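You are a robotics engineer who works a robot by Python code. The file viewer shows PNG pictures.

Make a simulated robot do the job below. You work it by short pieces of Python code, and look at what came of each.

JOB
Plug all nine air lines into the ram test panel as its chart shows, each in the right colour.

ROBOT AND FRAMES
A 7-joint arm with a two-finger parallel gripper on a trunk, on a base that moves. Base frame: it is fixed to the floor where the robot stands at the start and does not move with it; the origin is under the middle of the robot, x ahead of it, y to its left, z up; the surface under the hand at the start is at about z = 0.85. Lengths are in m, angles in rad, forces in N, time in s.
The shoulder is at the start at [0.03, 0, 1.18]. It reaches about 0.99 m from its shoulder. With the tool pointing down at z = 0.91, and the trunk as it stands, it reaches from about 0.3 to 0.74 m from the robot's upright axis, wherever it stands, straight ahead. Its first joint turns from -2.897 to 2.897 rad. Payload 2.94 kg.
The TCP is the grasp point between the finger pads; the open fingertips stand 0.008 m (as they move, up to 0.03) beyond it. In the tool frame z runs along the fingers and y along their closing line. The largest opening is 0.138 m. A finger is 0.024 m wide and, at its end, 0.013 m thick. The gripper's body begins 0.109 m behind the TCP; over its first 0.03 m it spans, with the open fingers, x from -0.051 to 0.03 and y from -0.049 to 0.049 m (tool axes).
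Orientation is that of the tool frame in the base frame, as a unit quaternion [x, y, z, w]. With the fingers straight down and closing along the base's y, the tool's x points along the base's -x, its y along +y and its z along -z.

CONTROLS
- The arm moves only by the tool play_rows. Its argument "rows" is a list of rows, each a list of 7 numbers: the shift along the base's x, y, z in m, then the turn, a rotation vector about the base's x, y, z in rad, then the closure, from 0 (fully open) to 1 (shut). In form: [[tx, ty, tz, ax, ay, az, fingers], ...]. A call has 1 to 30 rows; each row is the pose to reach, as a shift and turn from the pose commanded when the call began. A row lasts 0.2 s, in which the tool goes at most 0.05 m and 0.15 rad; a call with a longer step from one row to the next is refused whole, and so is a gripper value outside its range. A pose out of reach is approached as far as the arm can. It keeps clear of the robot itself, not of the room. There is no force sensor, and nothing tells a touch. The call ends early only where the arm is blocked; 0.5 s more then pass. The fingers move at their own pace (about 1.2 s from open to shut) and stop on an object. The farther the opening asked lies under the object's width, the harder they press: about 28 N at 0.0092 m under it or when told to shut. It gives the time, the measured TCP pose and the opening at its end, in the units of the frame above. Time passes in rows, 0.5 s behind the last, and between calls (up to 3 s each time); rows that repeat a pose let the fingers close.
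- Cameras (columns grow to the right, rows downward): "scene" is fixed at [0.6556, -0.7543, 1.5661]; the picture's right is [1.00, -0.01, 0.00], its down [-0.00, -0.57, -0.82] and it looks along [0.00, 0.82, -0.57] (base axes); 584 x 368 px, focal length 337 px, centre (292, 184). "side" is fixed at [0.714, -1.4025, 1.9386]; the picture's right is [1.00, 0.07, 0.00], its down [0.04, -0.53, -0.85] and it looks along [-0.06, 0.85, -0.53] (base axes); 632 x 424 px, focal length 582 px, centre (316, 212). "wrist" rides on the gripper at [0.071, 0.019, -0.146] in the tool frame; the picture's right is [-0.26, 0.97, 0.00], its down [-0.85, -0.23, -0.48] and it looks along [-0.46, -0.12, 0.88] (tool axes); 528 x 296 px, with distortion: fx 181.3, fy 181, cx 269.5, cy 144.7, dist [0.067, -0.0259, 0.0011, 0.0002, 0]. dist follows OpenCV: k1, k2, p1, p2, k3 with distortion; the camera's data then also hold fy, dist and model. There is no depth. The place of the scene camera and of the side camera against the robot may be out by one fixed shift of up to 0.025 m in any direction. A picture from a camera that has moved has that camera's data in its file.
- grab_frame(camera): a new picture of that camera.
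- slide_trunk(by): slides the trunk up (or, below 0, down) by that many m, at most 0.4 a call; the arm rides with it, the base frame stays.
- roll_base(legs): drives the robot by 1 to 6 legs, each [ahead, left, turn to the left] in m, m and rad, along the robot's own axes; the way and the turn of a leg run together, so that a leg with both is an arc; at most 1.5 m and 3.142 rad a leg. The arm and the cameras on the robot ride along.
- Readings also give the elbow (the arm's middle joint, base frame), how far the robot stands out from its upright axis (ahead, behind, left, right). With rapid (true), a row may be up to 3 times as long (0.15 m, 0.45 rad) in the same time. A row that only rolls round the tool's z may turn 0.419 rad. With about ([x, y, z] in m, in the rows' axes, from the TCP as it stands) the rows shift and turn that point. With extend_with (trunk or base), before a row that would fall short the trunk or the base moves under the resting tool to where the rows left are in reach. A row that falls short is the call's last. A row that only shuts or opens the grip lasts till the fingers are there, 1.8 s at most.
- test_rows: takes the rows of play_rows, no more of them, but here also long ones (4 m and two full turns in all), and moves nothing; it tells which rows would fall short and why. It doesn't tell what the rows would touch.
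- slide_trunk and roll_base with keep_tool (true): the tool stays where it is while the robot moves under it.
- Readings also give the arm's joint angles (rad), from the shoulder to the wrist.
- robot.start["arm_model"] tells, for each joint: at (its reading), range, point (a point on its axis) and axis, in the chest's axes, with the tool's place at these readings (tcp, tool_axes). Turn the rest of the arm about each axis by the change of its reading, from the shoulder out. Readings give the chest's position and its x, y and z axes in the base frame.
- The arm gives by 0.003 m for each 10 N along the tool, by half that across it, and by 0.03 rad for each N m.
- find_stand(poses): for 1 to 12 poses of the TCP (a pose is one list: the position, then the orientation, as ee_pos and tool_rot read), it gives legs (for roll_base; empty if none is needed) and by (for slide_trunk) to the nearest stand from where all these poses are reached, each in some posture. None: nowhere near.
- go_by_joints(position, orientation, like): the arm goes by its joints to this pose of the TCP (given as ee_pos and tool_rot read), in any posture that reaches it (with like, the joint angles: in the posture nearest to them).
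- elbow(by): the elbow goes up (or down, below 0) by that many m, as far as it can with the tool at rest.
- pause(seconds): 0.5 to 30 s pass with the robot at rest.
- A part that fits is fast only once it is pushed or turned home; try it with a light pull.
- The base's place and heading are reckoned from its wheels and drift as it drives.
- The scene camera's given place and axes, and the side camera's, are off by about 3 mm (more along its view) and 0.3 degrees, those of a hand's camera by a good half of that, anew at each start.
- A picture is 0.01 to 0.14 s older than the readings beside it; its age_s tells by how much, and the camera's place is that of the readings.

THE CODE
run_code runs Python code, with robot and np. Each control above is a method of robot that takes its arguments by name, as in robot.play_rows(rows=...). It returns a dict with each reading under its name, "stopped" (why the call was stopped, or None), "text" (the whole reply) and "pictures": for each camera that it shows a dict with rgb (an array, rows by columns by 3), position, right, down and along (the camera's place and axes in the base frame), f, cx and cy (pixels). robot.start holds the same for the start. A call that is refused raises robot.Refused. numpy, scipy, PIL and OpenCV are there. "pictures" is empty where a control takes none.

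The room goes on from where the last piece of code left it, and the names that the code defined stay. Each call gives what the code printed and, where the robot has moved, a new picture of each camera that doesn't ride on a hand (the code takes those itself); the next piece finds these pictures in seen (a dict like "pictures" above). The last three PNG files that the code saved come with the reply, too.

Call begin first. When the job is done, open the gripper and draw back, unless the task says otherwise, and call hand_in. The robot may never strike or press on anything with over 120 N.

Request:
begin()

```text
The code runs in /workdir/runs/start0.
time_s: 0.0
ee_pos: [0.3446, 0.2632, 1.2462]
tool_rot: [0.0, 1.0, 0.0, 0.0]
gripper_width: 0.1379
joint angles: [-0.831, 0.066, -0.141, 1.656, 0.009, 1.419, 0.689]
elbow: [0.0714, 0.0368, 1.5366]
trunk travel left (down, up): [-0.4, 0.054]
robot x, y, heading: [-0.0008, 0.0005, -0.001]
stands out: [0.394, 0.283, 0.356, 0.283]
chest position: [-0.0004, -0.0003, 1.1798]
chest axes: [[1.0, 0.0, 0.0], [0.0, 1.0, 0.0], [0.0, 0.0, 1.0]]
at 0 s; pictures: scene, side
```

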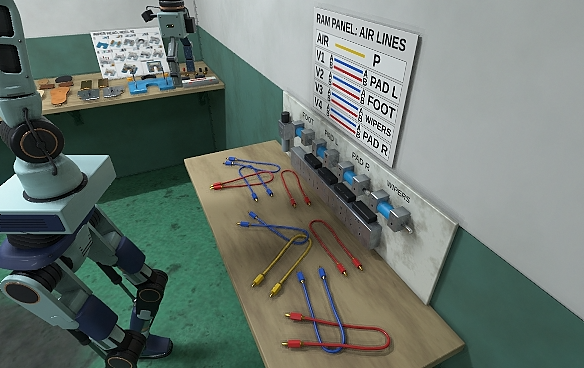

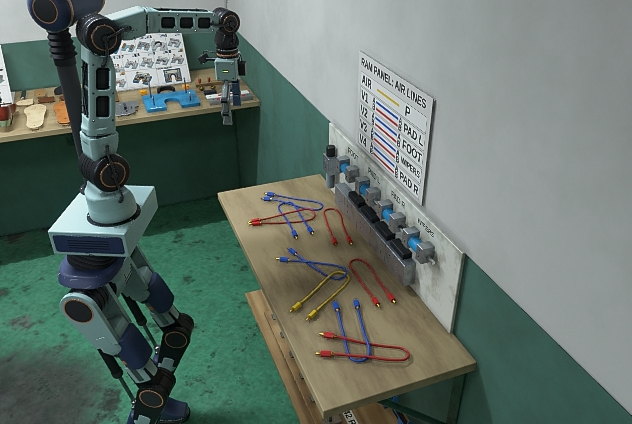

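```python
import numpy as np, cv2
from PIL import Image
print({k:(v if k!='pictures' else list(v)) for k,v in robot.start.items()})
for c in ['scene','side','wrist']:
    r=robot.grab_frame(camera=c)
    p=r['pictures'][c]
    print({k:v for k,v in p.items() if k!='rgb'})
    im=Image.fromarray(p['rgb']); im.resize((im.width*3,im.height*3),Image.LANCZOS).save(c+'.png')
```

```text
{'stopped': None, 'text': 'time_s: 0.0\nee_pos: [0.3446, 0.2632, 1.2462]\ntool_rot: [0.0, 1.0, 0.0, 0.0]\ngripper_width: 0.1379\njoint angles: [-0.831, 0.066, -0.141, 1.656, 0.009, 1.419, 0.689]\nelbow: [0.0714, 0.0368, 1.5366]\ntrunk travel left (down, up): [-0.4, 0.054]\nrobot x, y, heading: [-0.0008, 0.0005, -0.001]\nstands out: [0.394, 0.283, 0.356, 0.283]\nchest position: [-0.0004, -0.0003, 1.1798]\nchest axes: [[1.0, 0.0, 0.0], [0.0, 1.0, 0.0], [0.0, 0.0, 1.0]]', 'time_s': 0.0, 'ee_pos': [0.3446, 0.2632, 1.2462], 'tool_rot': [0.0, 1.0, 0.0, 0.0], 'gripper_width': 0.1379, 'joint angles': [-0.831, 0.066, -0.141, 1.656, 0.009, 1.419, 0.689], 'elbow': [0.0714, 0.0368, 1.5366], 'trunk travel left (down, up)': [-0.4, 0.054], 'robot x, y, heading': [-0.0008, 0.0005, -0.001], 'stands out': [0.394, 0.283, 0.356, 0.283], 'chest position': [-0.0004, -0.0003, 1.1798], 'chest axes': [[1.0, 0.0, 0.0], [0.0, 1.0, 0.0], [0.0, 0.0, 1.0]], 'pictures': ['scene', 'wrist', 'side'], 'arm_model': {'at': [-0.83113, 0.06615, -0.14102, 1.65649, 0.00925, 1.41965, 0.68888], 'range': [[-2.86234, 2.86234], [-1.46608, 2.05949], [-2.56563, 2.56563], [0.03491, 2.56563], [-2.86234, 2.86234], [-2.00713, 2.00713], [-3.00197, 3.00197]], 'point': [[0.03, 0.0, -0.14], [0.03, 0.0, 0.0], [0.0348, 0.0053, 0.1078], [0.0724, 0.0393, 0.357], [0.1616, 0.1132, 0.3739], [0.3432, 0.2628, 0.338], [0.3432, 0.2628, 0.268]], 'axis': [[0.0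, 0.0, -1.0], [-0.7387, 0.674, 0.0], [0.0446, 0.0489, 0.9978], [-0.6369, 0.7709, -0.0093], [0.763, 0.6285, -0.1507], [-0.6358, 0.7719, -0.0001], [0.0, -0.0001, -1.0]], 'slides': [False, False, False, False, False, False, False], 'tcp': [0.3432, 0.2628, 0.066], 'tool_axes': [[-1.0, -0.0001, 0.0], [-0.0001, 1.0, -0.0001], [0.0, -0.0001, -1.0]]}}
{'position': array([ 0.6556, -0.7543,  1.5661]), 'right': array([ 1.    , -0.0055,  0.    ]), 'down': array([-0.0031, -0.5685, -0.8227]), 'along': array([ 0.0045,  0.8227, -0.5685]), 'f': 337.3, 'cx': 292.0, 'cy': 184.0, 'age_s': 0.034}
{'position': array([ 0.714 , -1.4025,  1.9386]), 'right': array([0.9978, 0.0662, 0.    ]), 'down': array([ 0.035 , -0.5277, -0.8487]), 'along': array([-0.0562,  0.8468, -0.5289]), 'f': 582.5, 'cx': 316.0, 'cy': 212.0, 'age_s': 0.021}
{'position': array([0.2732, 0.2824, 1.3915]), 'right': array([ 0.2624,  0.965 , -0.0025]), 'down': array([ 0.8494, -0.2297,  0.4751]), 'along': array([ 0.4579, -0.1267, -0.8799]), 'f': 181.3, 'cx': 269.5, 'cy': 144.7, 'fy': 181.0, 'dist': array([ 0.067 , -0.0259,  0.0011,  0.0002,  0.    ]), 'model': 'radial', 'age_s': 0.025}
at 0 s; pictures: scene.png, side.png, wrist.png
```

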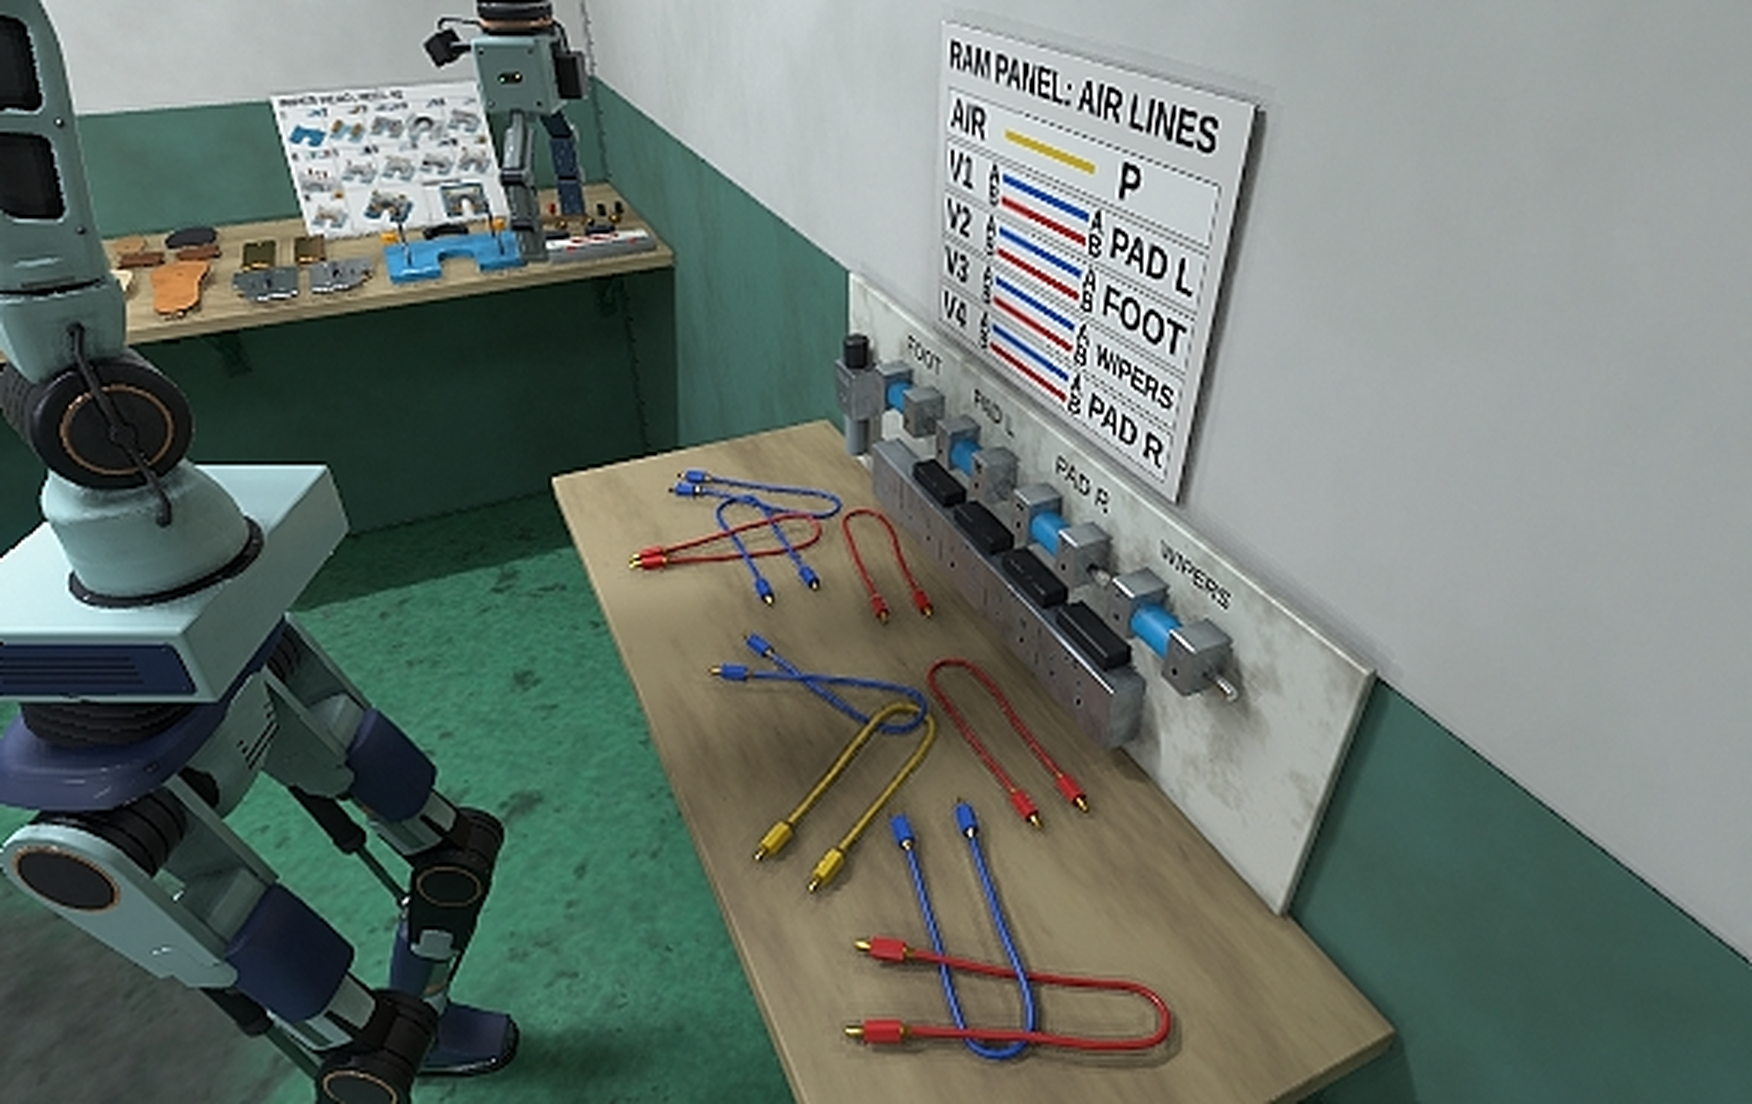

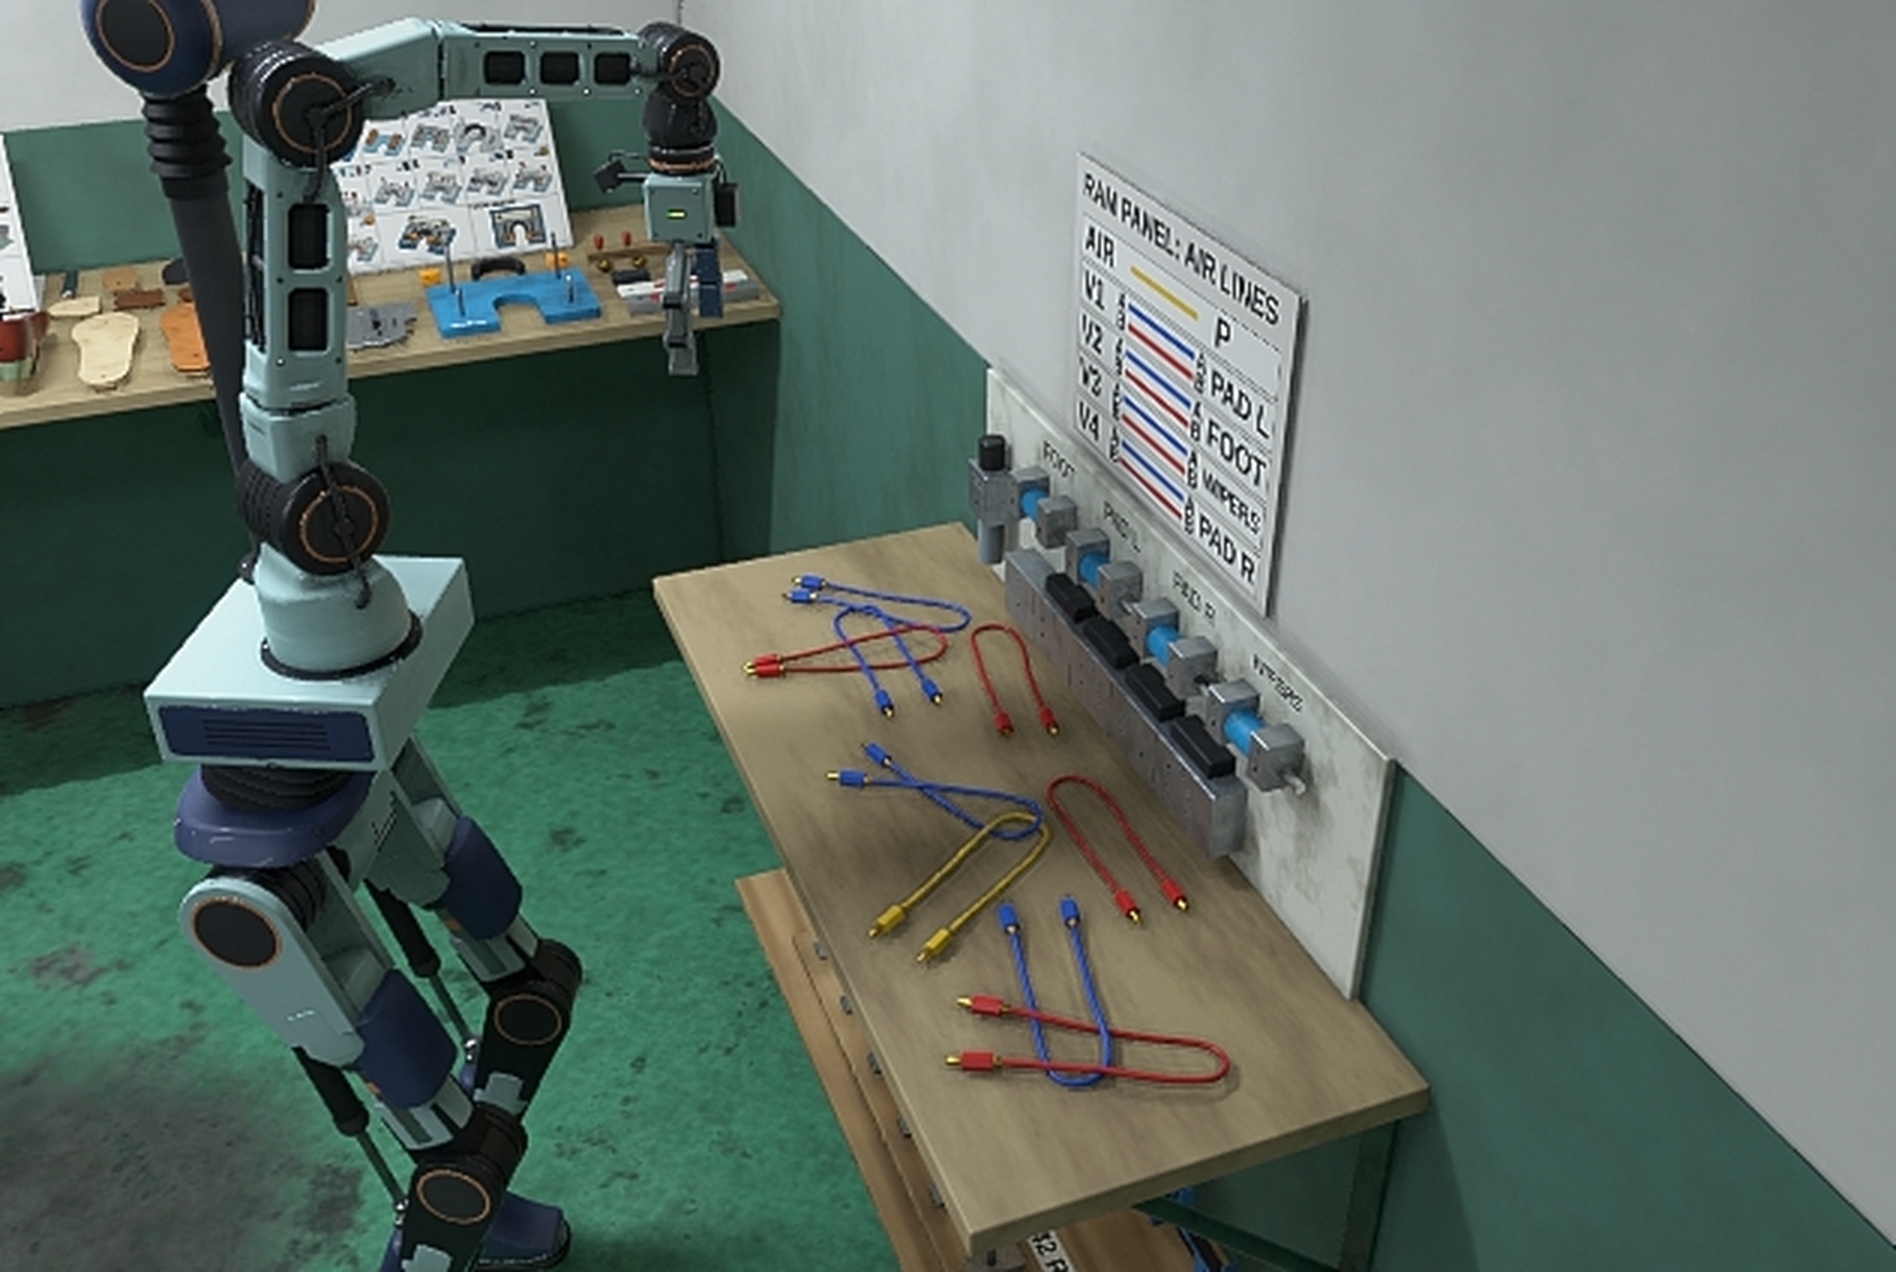

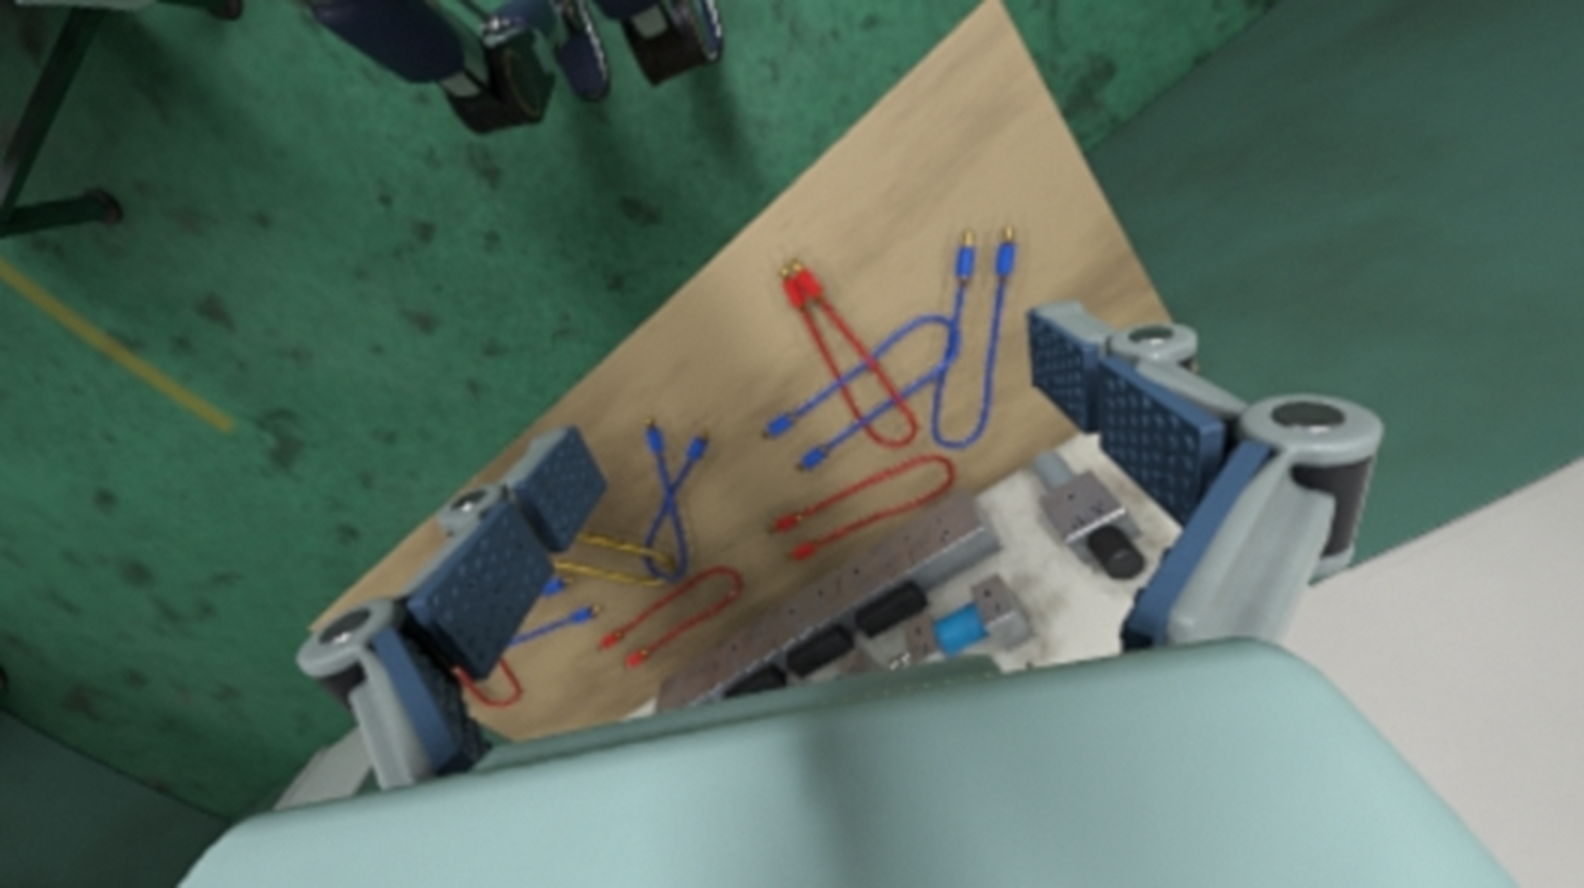

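```python
from scipy.spatial.transform import Rotation as Rot
import time, pickle
np.set_printoptions(precision=4, suppress=True, linewidth=160)
def KD(p):
    K=np.array([[p['f'],0,p['cx']],[0,p.get('fy',p['f']),p['cy']],[0,0,1.]]); D=np.array(p.get('dist',np.zeros(5)),float); return K,D
def camR(p): return np.array([p['right'],p['down'],p['along']],float).T
def ray(p,uv):
    K,D=KD(p)
    n=cv2.undistortPointsIter(np.array(uv,float).reshape(-1,1,2),K,D,None,None,(3,50,1e-10)).reshape(-1,2)[0]
    d=camR(p)@np.array([n[0],n[1],1.]); return np.array(p['position'],float), d/np.linalg.norm(d)
def proj(p,X):
    K,D=KD(p); X=np.atleast_2d(np.array(X,float))
    Xc=(X-np.array(p['position']))@camR(p)
    uv,_=cv2.projectPoints(Xc.reshape(-1,1,3),np.zeros(3),np.zeros(3),K,D)
    return uv.reshape(-1,2)
def tri(obs):
    A=np.zeros((3,3));b=np.zeros(3);rs=[]
    for p,uv in obs:
        o,d=ray(p,uv);M=np.eye(3)-np.outer(d,d);A+=M;b+=M@o;rs.append((o,d))
    X=np.linalg.solve(A,b)
    return X,[float(np.linalg.norm(np.cross(X-o,d))) for o,d in rs]
def onz(p,uv,z):
    o,d=ray(p,uv); return o+d*(z-o[2])/d[2]
def grab(c='wrist'): return robot.grab_frame(camera=c)['pictures'][c]
P0={c:grab(c) for c in ['scene','side','wrist']}
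s=lambda u,v:((u+.5)/3-.5,(v+.5)/3-.5)
pairs={'tab_farleft':((553,479),(654,580)),'tab_farright':((829,421),(961,522)),'tab_nearright':((1394,1030),(1428,1087)),
'panel_top_near':((1372,672),(1390,760)),'panel_bot_near':((1281,913),(1351,998)),'panel_top_far':((850,272),(988,369)),
'chartTL':((944,21),(1079,152)),'chartTR':((1256,106),(1300,295)),'chartBR':((1176,502),(1266,617)),
'redtip':((847,1031),(948,1060)),'redtip2':((856,944),(958,1001)),'yel':((757,858),(871,936)),'blue':((710,671),(828,776))}
for k,(a,b) in pairs.items():
    X,e=tri([(P0['scene'],s(*a)),(P0['side'],s(*b))]); print(k,X,np.round(e,4))
for uv in [(996,0),(312,628)]:
    print(onz(P0['wrist'],s(*uv),0.85))
print(onz(P0['side'],s(972,1240),0.85))
```

```text
tab_farleft [0.2453 0.3699 0.9016] [0.004 0.004]
tab_farright [0.5978 0.5301 0.9039] [0.0035 0.0035]
tab_nearright [ 1.0439 -0.3377  0.8458] [0.0012 0.0012]
panel_top_near [ 0.9929 -0.2393  1.1106] [0.0005 0.0005]
panel_bot_near [ 0.9926 -0.2377  0.848 ] [0.0013 0.0013]
panel_top_far [0.6337 0.414  1.1601] [0.0036 0.0036]
chartTL [0.7262 0.3083 1.4366] [0.0022 0.0022]
chartTR [ 0.9059 -0.0515  1.4307] [0.0011 0.0011]
chartBR [ 0.9114 -0.0305  1.116 ] [0.0009 0.0009]
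redtip [ 0.6393 -0.3423  0.8554] [0.0035 0.0035]
redtip2 [ 0.6441 -0.2684  0.8526] [0.0026 0.0026]
yel [ 0.5568 -0.177   0.8427] [0.0031 0.0031]
blue [0.4881 0.0505 0.8578] [0.004 0.004]
[0.2236 0.4435 0.85  ]
[ 0.6639 -0.5152  0.85  ]
[ 0.6729 -0.5208  0.85  ]
at 0 s; pictures: none, as the robot has not moved
```

```python
for uv in [(654,580),(961,522),(1428,1087),(972,1240),(1351,998)]:
    print('side',onz(P0['side'],s(*uv),0.85))
for uv in [(553,479),(829,421),(1394,1030),(800,1100),(1281,913)]:
    print('scene',onz(P0['scene'],s(*uv),0.85))
r=robot.roll_base(legs=[[0,0,0.43],[0,-0.2,0]])
print(r['text'])
```

```text
side [0.2236 0.4498 0.85  ]
side [0.5951 0.6272 0.85  ]
side [ 1.0436 -0.3407  0.85  ]
side [ 0.6729 -0.5208  0.85  ]
side [ 0.9931 -0.2385  0.85  ]
scene [0.2112 0.4657 0.85  ]
scene [0.5896 0.6387 0.85  ]
scene [ 1.0405 -0.341   0.85  ]
scene [ 0.6038 -0.3898  0.85  ]
scene [ 0.9904 -0.2402  0.85  ]
time_s: 3.7
ee_pos: [0.2831, 0.2044, 1.2455]
tool_rot: [-0.215, 0.977, 0.0, -0.001]
gripper_width: 0.1379
joint angles: [-0.831, 0.066, -0.141, 1.656, 0.01, 1.419, 0.689]
elbow: [0.1324, -0.1123, 1.5368]
trunk travel left (down, up): [-0.4, 0.054]
robot x, y, heading: [0.08, -0.1763, 0.429]
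stands out: [0.394, 0.283, 0.356, 0.283]
chest position: [0.0814, -0.1791, 1.1791]
chest axes: [[0.9082, 0.4186, 0.0], [-0.4186, 0.9082, -0.0004], [-0.0001, 0.0003, 1.0]]
at 4 s; pictures: scene, side
```

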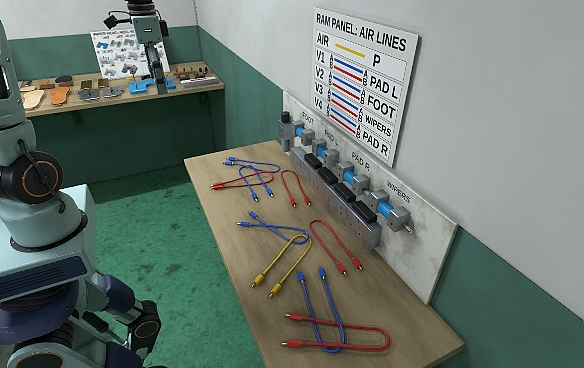

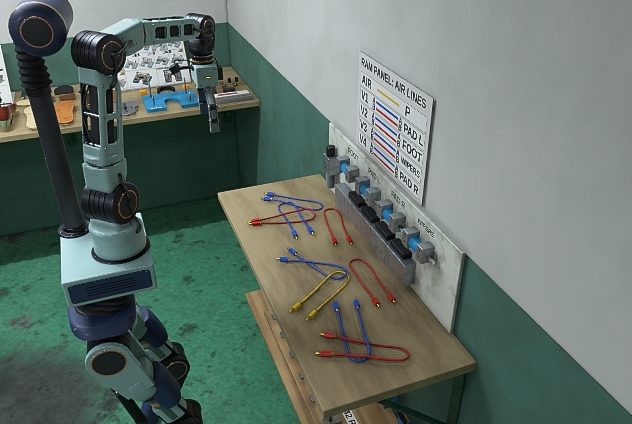

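```python
H=0.4315; O=np.array([0.0814,-0.1791,0.]); RT=Rot.from_euler('z',H).as_matrix()
def toT(p): return (np.array(p,float)-O)@RT
def toB(p): return np.array(p,float)@RT.T+O
def camT(p):
    q=dict(p); q['position']=toT(p['position'])
    for k in ['right','down','along']: q[k]=np.array(p[k])@RT
    return q
S={}
def upd(r):
    if 'ee_pos' in r:
        S['r']=r; S['p']=toT(r['ee_pos']); S['R']=RT.T@Rot.from_quat(r['tool_rot']).as_matrix(); S['w']=r['gripper_width']; S['q']=np.array(r['joint angles'])
    return r
upd(r); S['g']=0.0; S['cp']=S['p'].copy(); S['cR']=S['R'].copy()
def ori(yaw,tilt,roll=0.):
    yaw,tilt=np.radians(yaw),np.radians(tilt)
    a=np.array([np.cos(yaw),np.sin(yaw),0]);ez=np.array([0,0,1.])
    z=np.sin(tilt)*a-np.cos(tilt)*ez; x=-np.cos(tilt)*a-np.sin(tilt)*ez
    R=np.array([x,np.cross(z,x),z]).T
    return Rot.from_rotvec(a*np.radians(roll)).as_matrix()@R
def mkrows(poses):
    return [list(map(float,np.r_[RT@(p-S['cp']), RT@Rot.from_matrix(R@S['cR'].T).as_rotvec(), g])) for p,R,g in poses]
def status():
    e=Rot.from_matrix(S['R']@S['cR'].T).as_rotvec()
    return f"t={S['r']['time_s']} p={S['p']} err_mm={np.round((S['p']-S['cp'])*1000,1)} roterr={np.round(e,3)} w={S['w']} q={np.round(S['q'],2)}"
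def play(poses,quiet=False):
    i=0
    while i<len(poses):
        ch=poses[i:i+30]
        # keep the chunk's total turn well under pi
        n=len(ch)
        for k,(p,R,g) in enumerate(ch):
            if Rot.from_matrix(R@S['cR'].T).magnitude()>2.8: n=k;break
        ch=ch[:n]
        r=upd(robot.play_rows(rows=mkrows(ch)))
        S['cp']=np.array(ch[-1][0],float);S['cR']=ch[-1][1].copy();S['g']=ch[-1][2]
        S['pics']={k:camT(v) for k,v in r['pictures'].items()}
        if r['stopped']:
            print('STOPPED',r['stopped'],'|',r['text'][:600]); S['cp']=S['p'].copy();S['cR']=S['R'].copy(); return False
        i+=n
    if not quiet: print(status())
    return True
def seg(p0,R0,p1,R1,g,v=0.035,w=0.11,g0=None):
    p0=np.array(p0,float);p1=np.array(p1,float)
    rv=Rot.from_matrix(R1@R0.T).as_rotvec()
    n=int(max(1,np.ceil(np.linalg.norm(p1-p0)/v),np.ceil(np.linalg.norm(rv)/w)))
    return [(p0+(p1-p0)*k/n,Rot.from_rotvec(rv*k/n).as_matrix()@R0,g) for k in range(1,n+1)]
def goto(p=None,R=None,g=None,v=0.035,w=0.11,quiet=False,hold=0):
    p=S['cp'] if p is None else np.array(p,float); R=S['cR'] if R is None else R; g=S['g'] if g is None else g
    ps=seg(S['cp'],S['cR'],p,R,g,v,w)
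    return play(ps+[ps[-1]]*hold,quiet)
def W(): return camT(grab('wrist'))
def show(p,name,sc=3,box=None,rot=False,marks=None):
    im=Image.fromarray(p['rgb']); x0=y0=0
    if box is not None: im=im.crop(box); x0,y0=box[:2]
    im=im.resize((im.width*sc,im.height*sc),Image.BICUBIC)
    a=np.array(im)
    if marks is not None:
        for u,v in marks: cv2.drawMarker(a,(int(round((u-x0+.5)*sc-.5)),int(round((v-y0+.5)*sc-.5))),(0,255,0),cv2.MARKER_CROSS,9,1)
    if rot: a=a[::-1,::-1]
    if name: Image.fromarray(a).save(name+'.png')
    return a
print(status())
goto([0.52,0.0,1.15],ori(0,50))
V=[W()]; show(V[-1],'w1',rot=True)
```

```text
t=3.7 p=[0.3436 0.264  1.2455] err_mm=[0. 0. 0.] roterr=[0. 0. 0.] w=0.1379 q=[-0.83  0.07 -0.14  1.66  0.01  1.42  0.69]
t=8.6 p=[ 0.521  -0.0001  1.1504] err_mm=[ 1.  -0.1  0.4] roterr=[0.002 0.001 0.003] w=0.1379 q=[ 1.63  0.48  1.85  2.41 -1.78  0.48  1.59]
at 9 s; pictures: scene, side, w1.png
```

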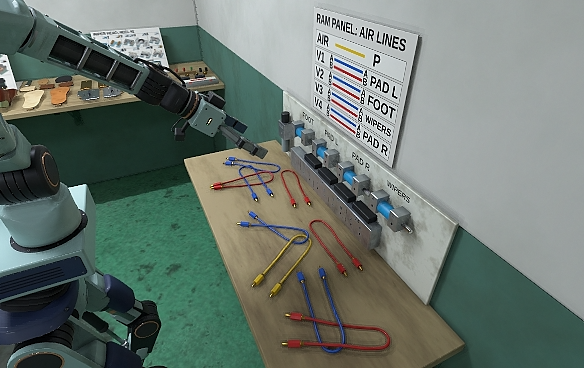

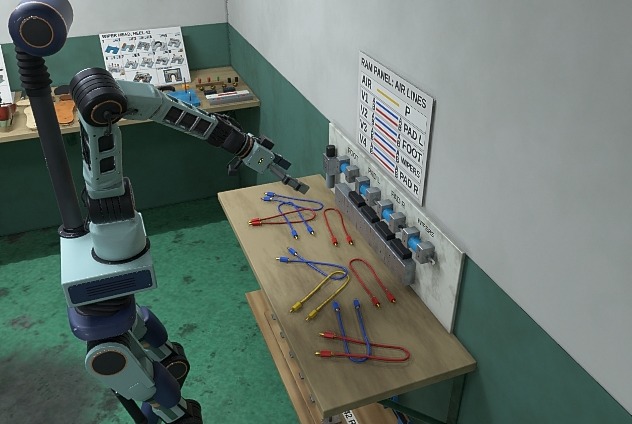

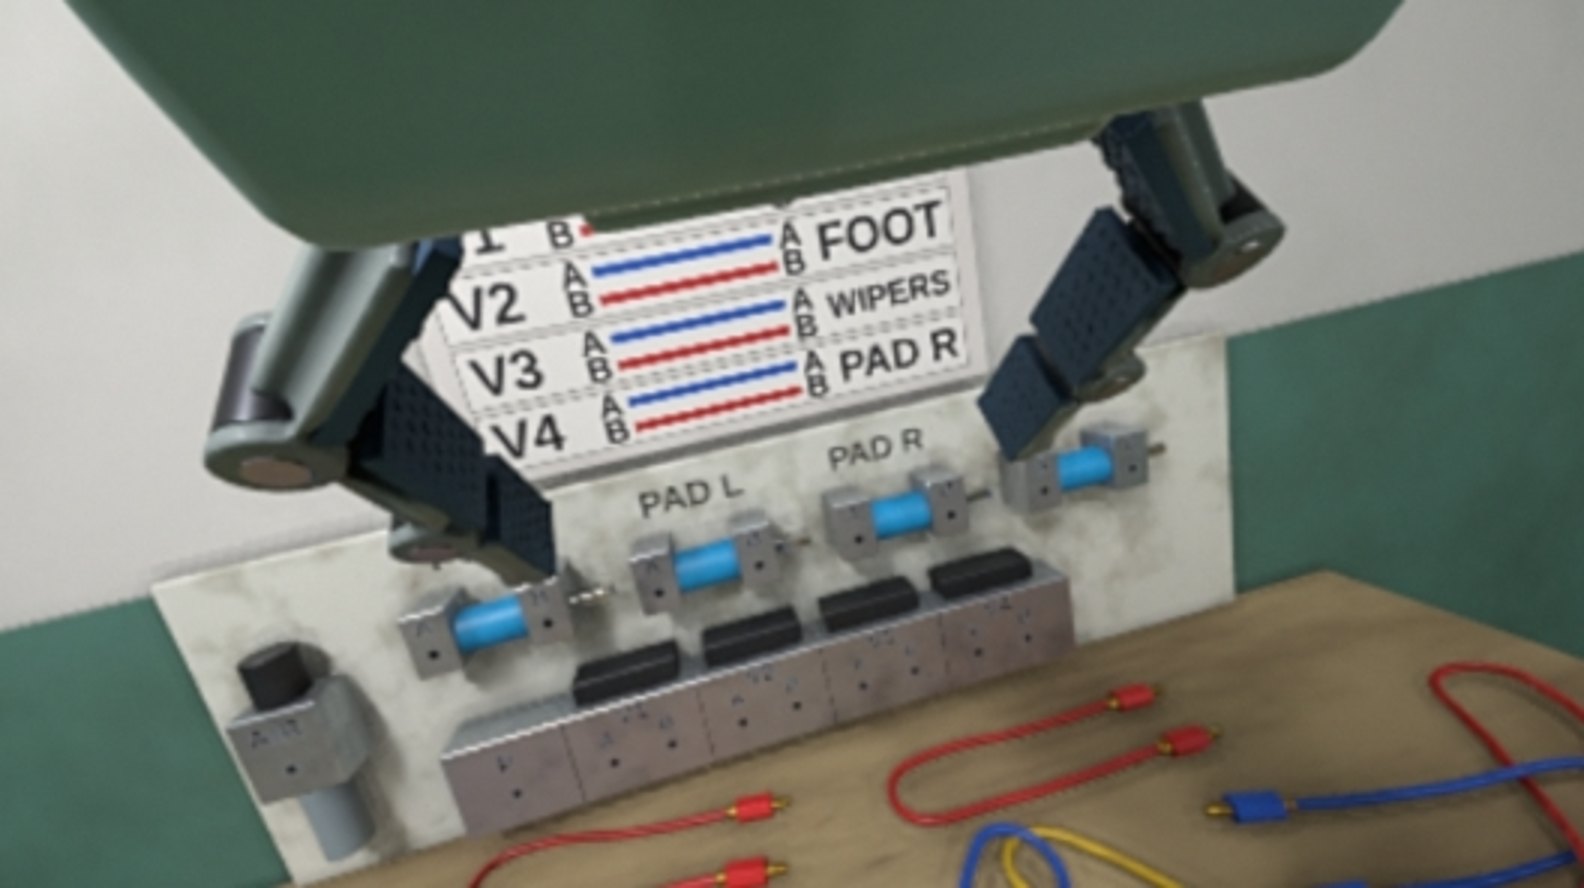

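```python
for y in [0.28,0.12,-0.05,-0.22]:
    goto([0.62,y,1.04],ori(0,45)); V.append(W())
Image.fromarray(np.vstack([show(V[1],None,rot=True),show(V[2],None,rot=True)])).save('w1.png')
Image.fromarray(np.vstack([show(V[3],None,rot=True),show(V[4],None,rot=True)])).save('w2.png')
```

```text
t=11.1 p=[0.6192 0.2781 1.0403] err_mm=[-0.8 -1.9  0.3] roterr=[-0.001  0.    -0.002] w=0.1379 q=[ 0.14  0.87  1.06  1.83 -1.84  1.01  1.82]
t=12.5 p=[0.6206 0.1171 1.0411] err_mm=[ 0.6 -2.9  1.1] roterr=[ 0.004 -0.006  0.005] w=0.1379 q=[ 0.59  0.74  1.09  2.09 -1.98  0.75  1.82]
t=14.0 p=[ 0.6208 -0.0519  1.0384] err_mm=[ 0.8 -1.9 -1.6] roterr=[ 0.002 -0.003  0.004] w=0.1379 q=[ 1.    0.68  1.06  2.13 -2.1   0.42  1.67]
t=15.5 p=[ 0.6189 -0.2201  1.039 ] err_mm=[-1.1 -0.1 -1. ] roterr=[ 0.004 -0.006  0.005] w=0.1379 q=[ 1.08  0.62  0.71  1.94 -1.98 -0.04  1.38]
at 15 s; pictures: scene, side, w1.png, w2.png
```

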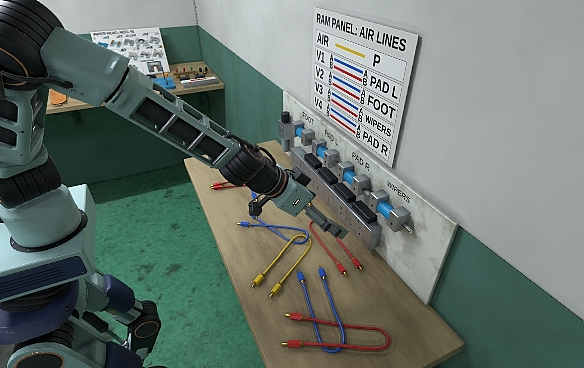

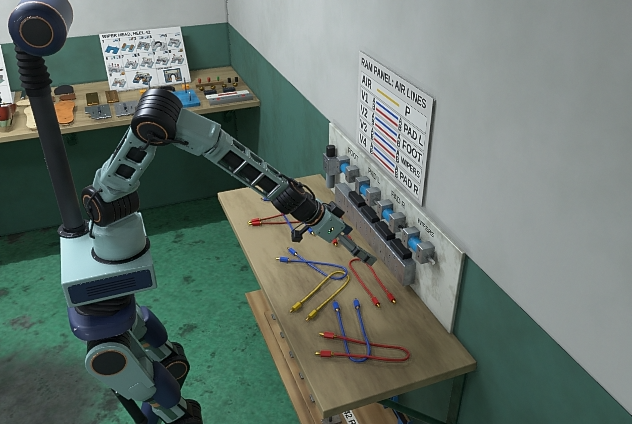

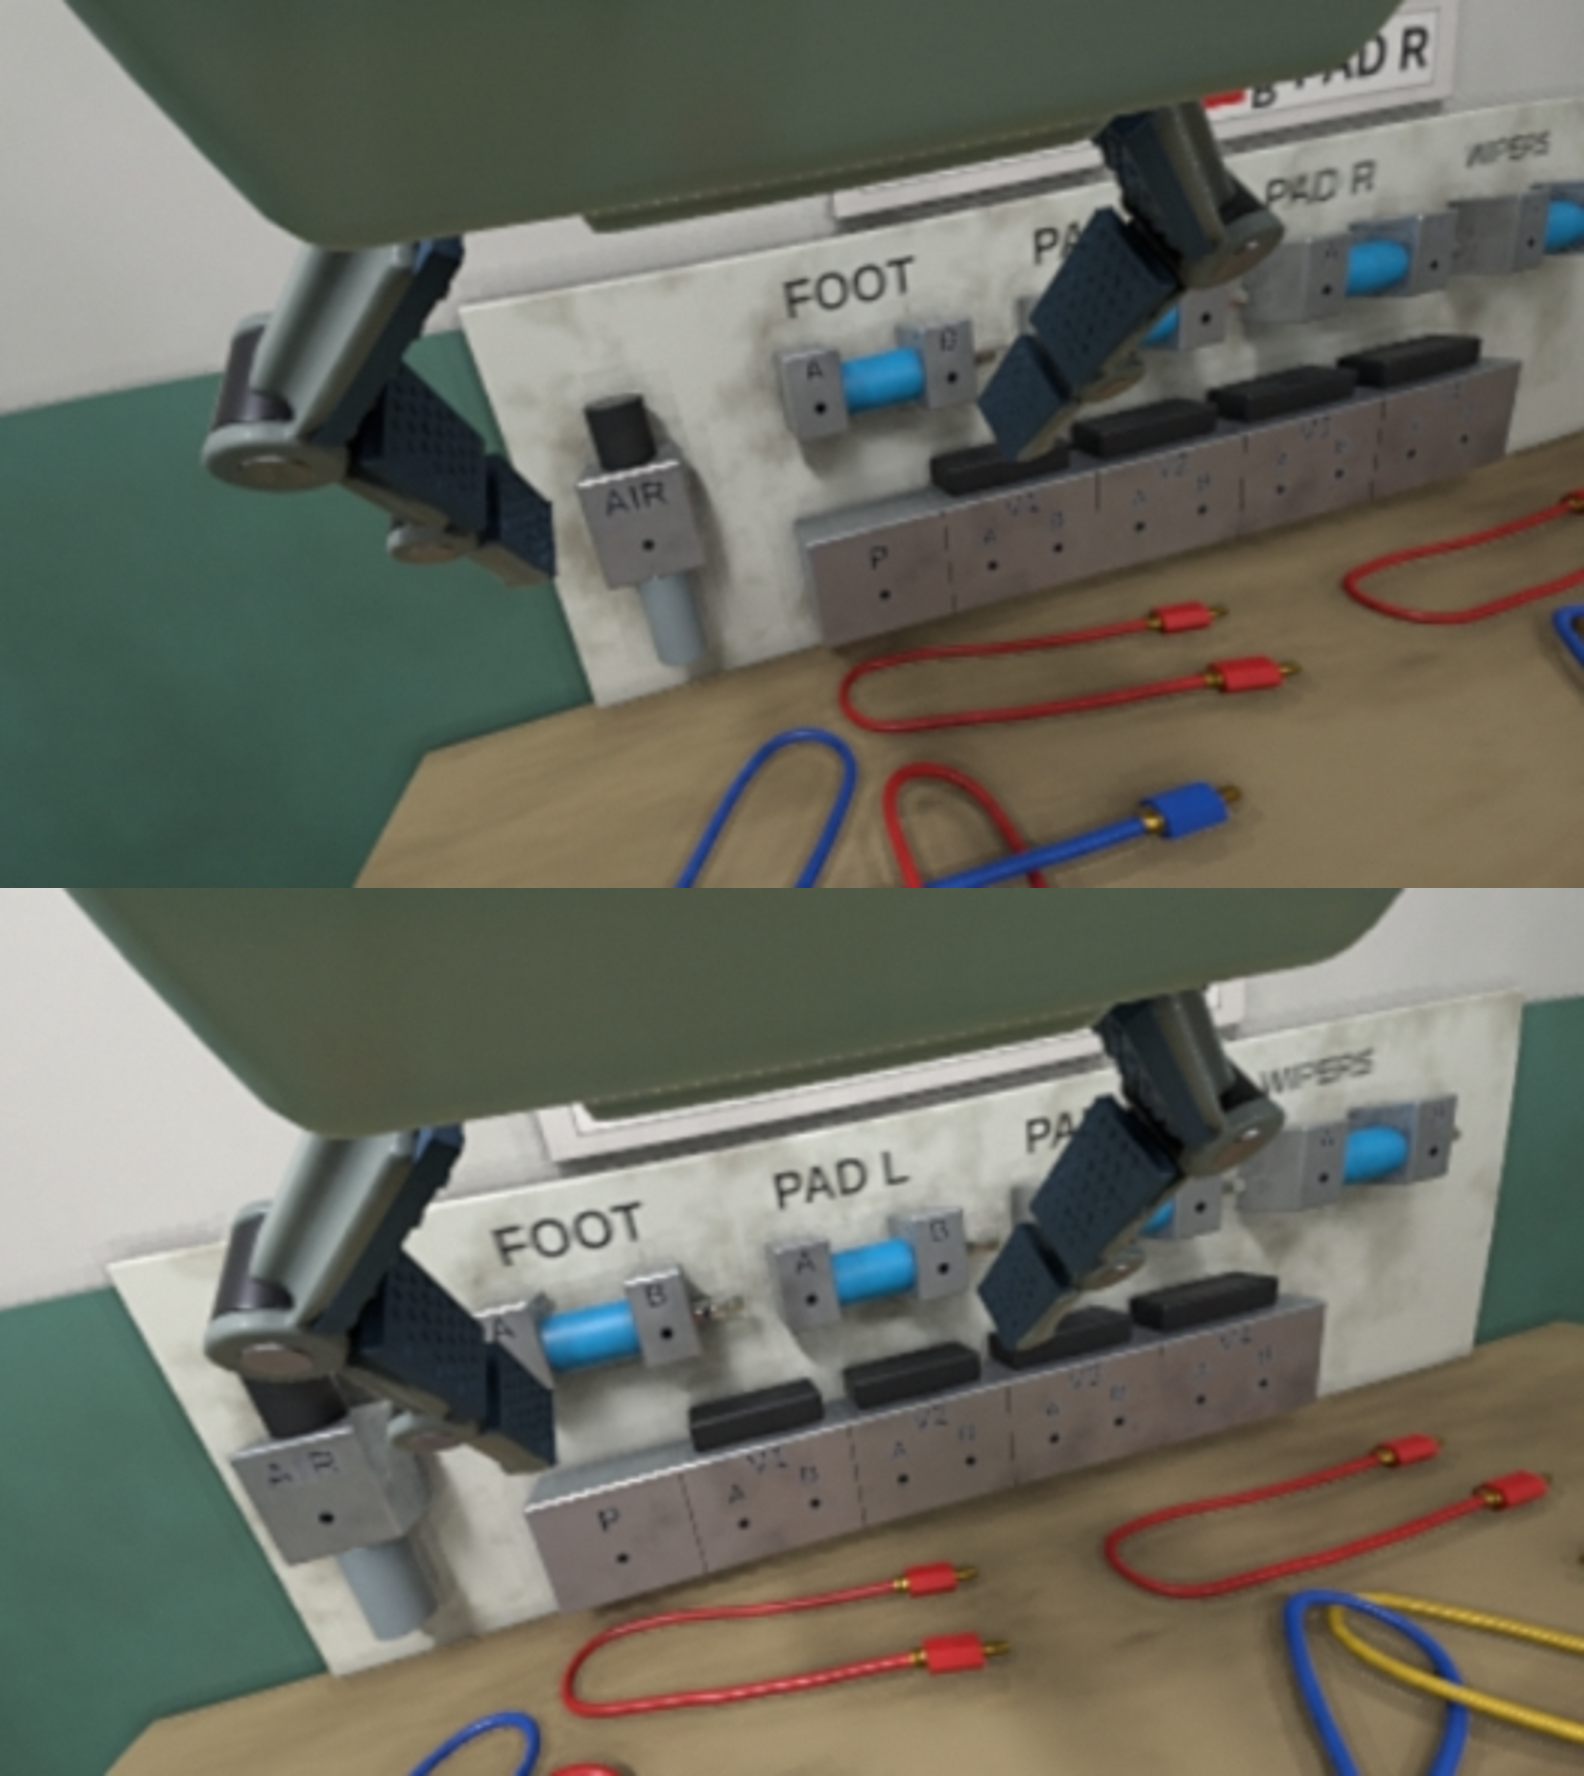

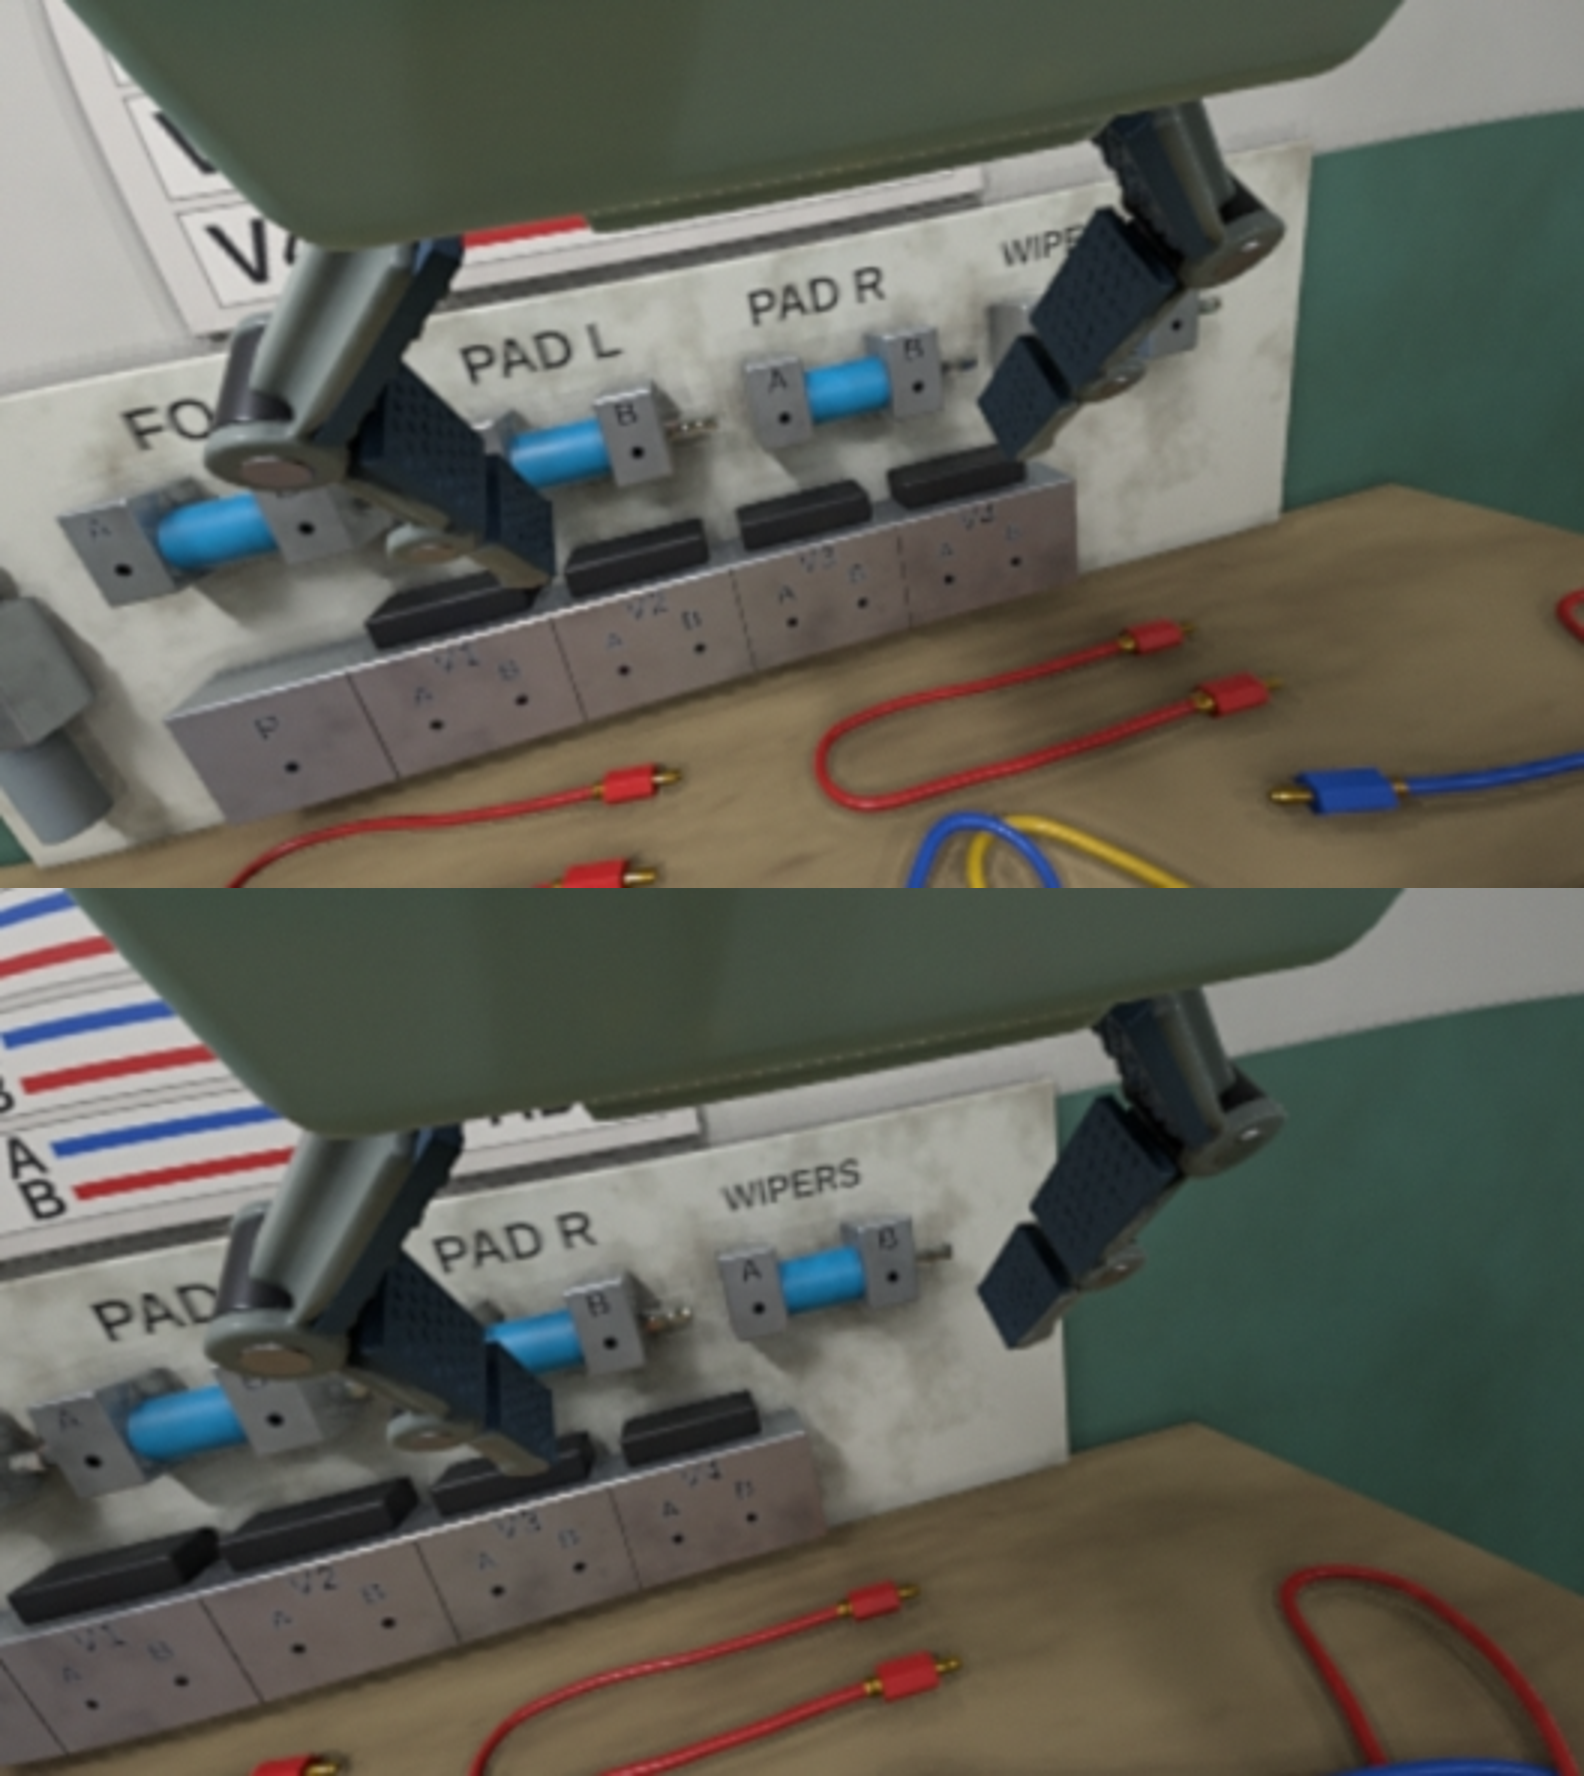

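```python
def ur(u,v,sc=3): # from rotated, scaled picture to raw pixel
    return (527-((u+.5)/sc-.5), 295-((v+.5)/sc-.5))
def dot(p,uv,r=4):
    g=p['rgb'].astype(float).mean(2)
    u,v=uv
    for it in range(3):
        ui,vi=int(round(u)),int(round(v))
        if ui-r<0 or vi-r<0 or ui+r>=528 or vi+r>=296: return None
        w=g[vi-r:vi+r+1,ui-r:ui+r+1]; yy,xx=np.mgrid[vi-r:vi+r+1,ui-r:ui+r+1]
        rr=np.hypot(xx-u,yy-v); bg=np.median(w[rr>r-1])
        d=np.clip(bg-w-0.2*(bg-w.min()),0,None)*(rr<=r)
        if d.sum()<=0: return None
        u,v=(d*xx).sum()/d.sum(),(d*yy).sum()/d.sum()
    return (u,v,(bg-w.min())/bg)
ob={0:dict(AIR=(291,769),P=(517,793),V1A=(614,763),V1B=(672,744),V2A=(743,723),V2B=(797,706),V3A=(863,686),V3B=(914,671),V4A=(978,652),V4B=(1027,637),FA=(433,654),FB=(548,622),LA=(659,593),LB=(759,565),RA=(858,538),RB=(950,514),WA=(1045,490),WB=(1130,467)),
1:dict(AIR=(648,544),P=(884,595),V1A=(992,565),V1B=(1057,548),V2A=(1139,526),V2B=(1202,510),V3A=(1280,489),V3B=(1339,473),V4A=(1411,454),V4B=(1464,439),FA=(820,408),FB=(952,377),LB=(1205,318),RA=(1326,290),RB=(1434,264),WA=(1531,242)),
2:dict(AIR=(326,1518),P=(622,1558),V1A=(743,1523),V1B=(815,1503),V2A=(903,1479),V2B=(970,1461),V3A=(1054,1438),V3B=(1119,1421),V4A=(1201,1400),V4B=(1263,1383),FB=(667,1333),LA=(811,1299),LB=(943,1268),RB=(1200,1207),WA=(1323,1178),WB=(1433,1151)),
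3:dict(P=(292,767),V1A=(436,724),V1B=(521,700),V2A=(623,670),V2B=(699,648),V3A=(792,622),V3B=(862,603),V4A=(948,579),V4B=(1015,562),FA=(123,569),FB=(306,528),LB=(637,452),RA=(784,417),RB=(917,386),WB=(1176,326)),
4:dict(V1A=(92,1704),V1B=(181,1681),V2A=(298,1648),V2B=(388,1622),V3A=(497,1590),V3B=(579,1567),V4A=(677,1539),V4B=(751,1517),LA=(93,1461),LB=(275,1419),RB=(610,1342),WA=(759,1308),WB=(892,1276))}
OBS={}
for i,d in ob.items():
    for k,(u,v) in d.items():
        q=dot(V[i],ur(u,v%888)); OBS.setdefault(k,[]).append((i,q[:2]))
PORT={}
for k,l in OBS.items():
    X,e=tri([(V[i],uv) for i,uv in l]); PORT[k]=X; print(k,X,np.round(np.array(e)*1000,1))
```

```text
AIR [0.7499 0.3375 0.9692] [1.7 1.1 1.2]
P [0.7489 0.2097 0.8997] [1.7 0.9 1.5 0.6]
V1A [0.7491 0.1386 0.8998] [2.  1.  1.6 0.9 1. ]
V1B [0.7488 0.0945 0.9001] [1.9 1.2 1.6 0.8 1. ]
V2A [0.7485 0.0385 0.9002] [2.  1.3 1.6 1.  1.1]
V2B [ 0.7482 -0.0054  0.9004] [2.  1.4 1.4 1.1 1. ]
V3A [ 0.7477 -0.0613  0.9005] [2.  1.4 1.5 1.1 1.1]
V3B [ 0.7476 -0.1054  0.9006] [2.3 1.5 1.6 1.2 1. ]
V4A [ 0.7471 -0.1611  0.9009] [2.2 1.8 1.3 1.3 0.8]
V4B [ 0.7469 -0.2051  0.9009] [2.2 1.6 1.3 1.3 0.9]
FA [0.7494 0.2295 1.0228] [1.7 1.3 0.4]
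FB [0.7485 0.154  1.0231] [1.9 1.5 1.5 0.3]
LA [0.75   0.075  1.0222] [1.7 1.  1.2]
LB [ 0.7483 -0.0012  1.0234] [2.  1.6 1.3 1.2 0.8]
RA [ 0.746  -0.0795  1.0241] [2.3 1.6 1. ]
RB [ 0.7472 -0.1558  1.0237] [2.3 1.9 1.2 1.5 0.5]
WA [ 0.7466 -0.235   1.0239] [2.  2.1 1.4 0.4]
WB [ 0.7467 -0.3104  1.0236] [2.1 0.4 1.5 0.7]
at 15 s; pictures: none, as the robot has not moved
```

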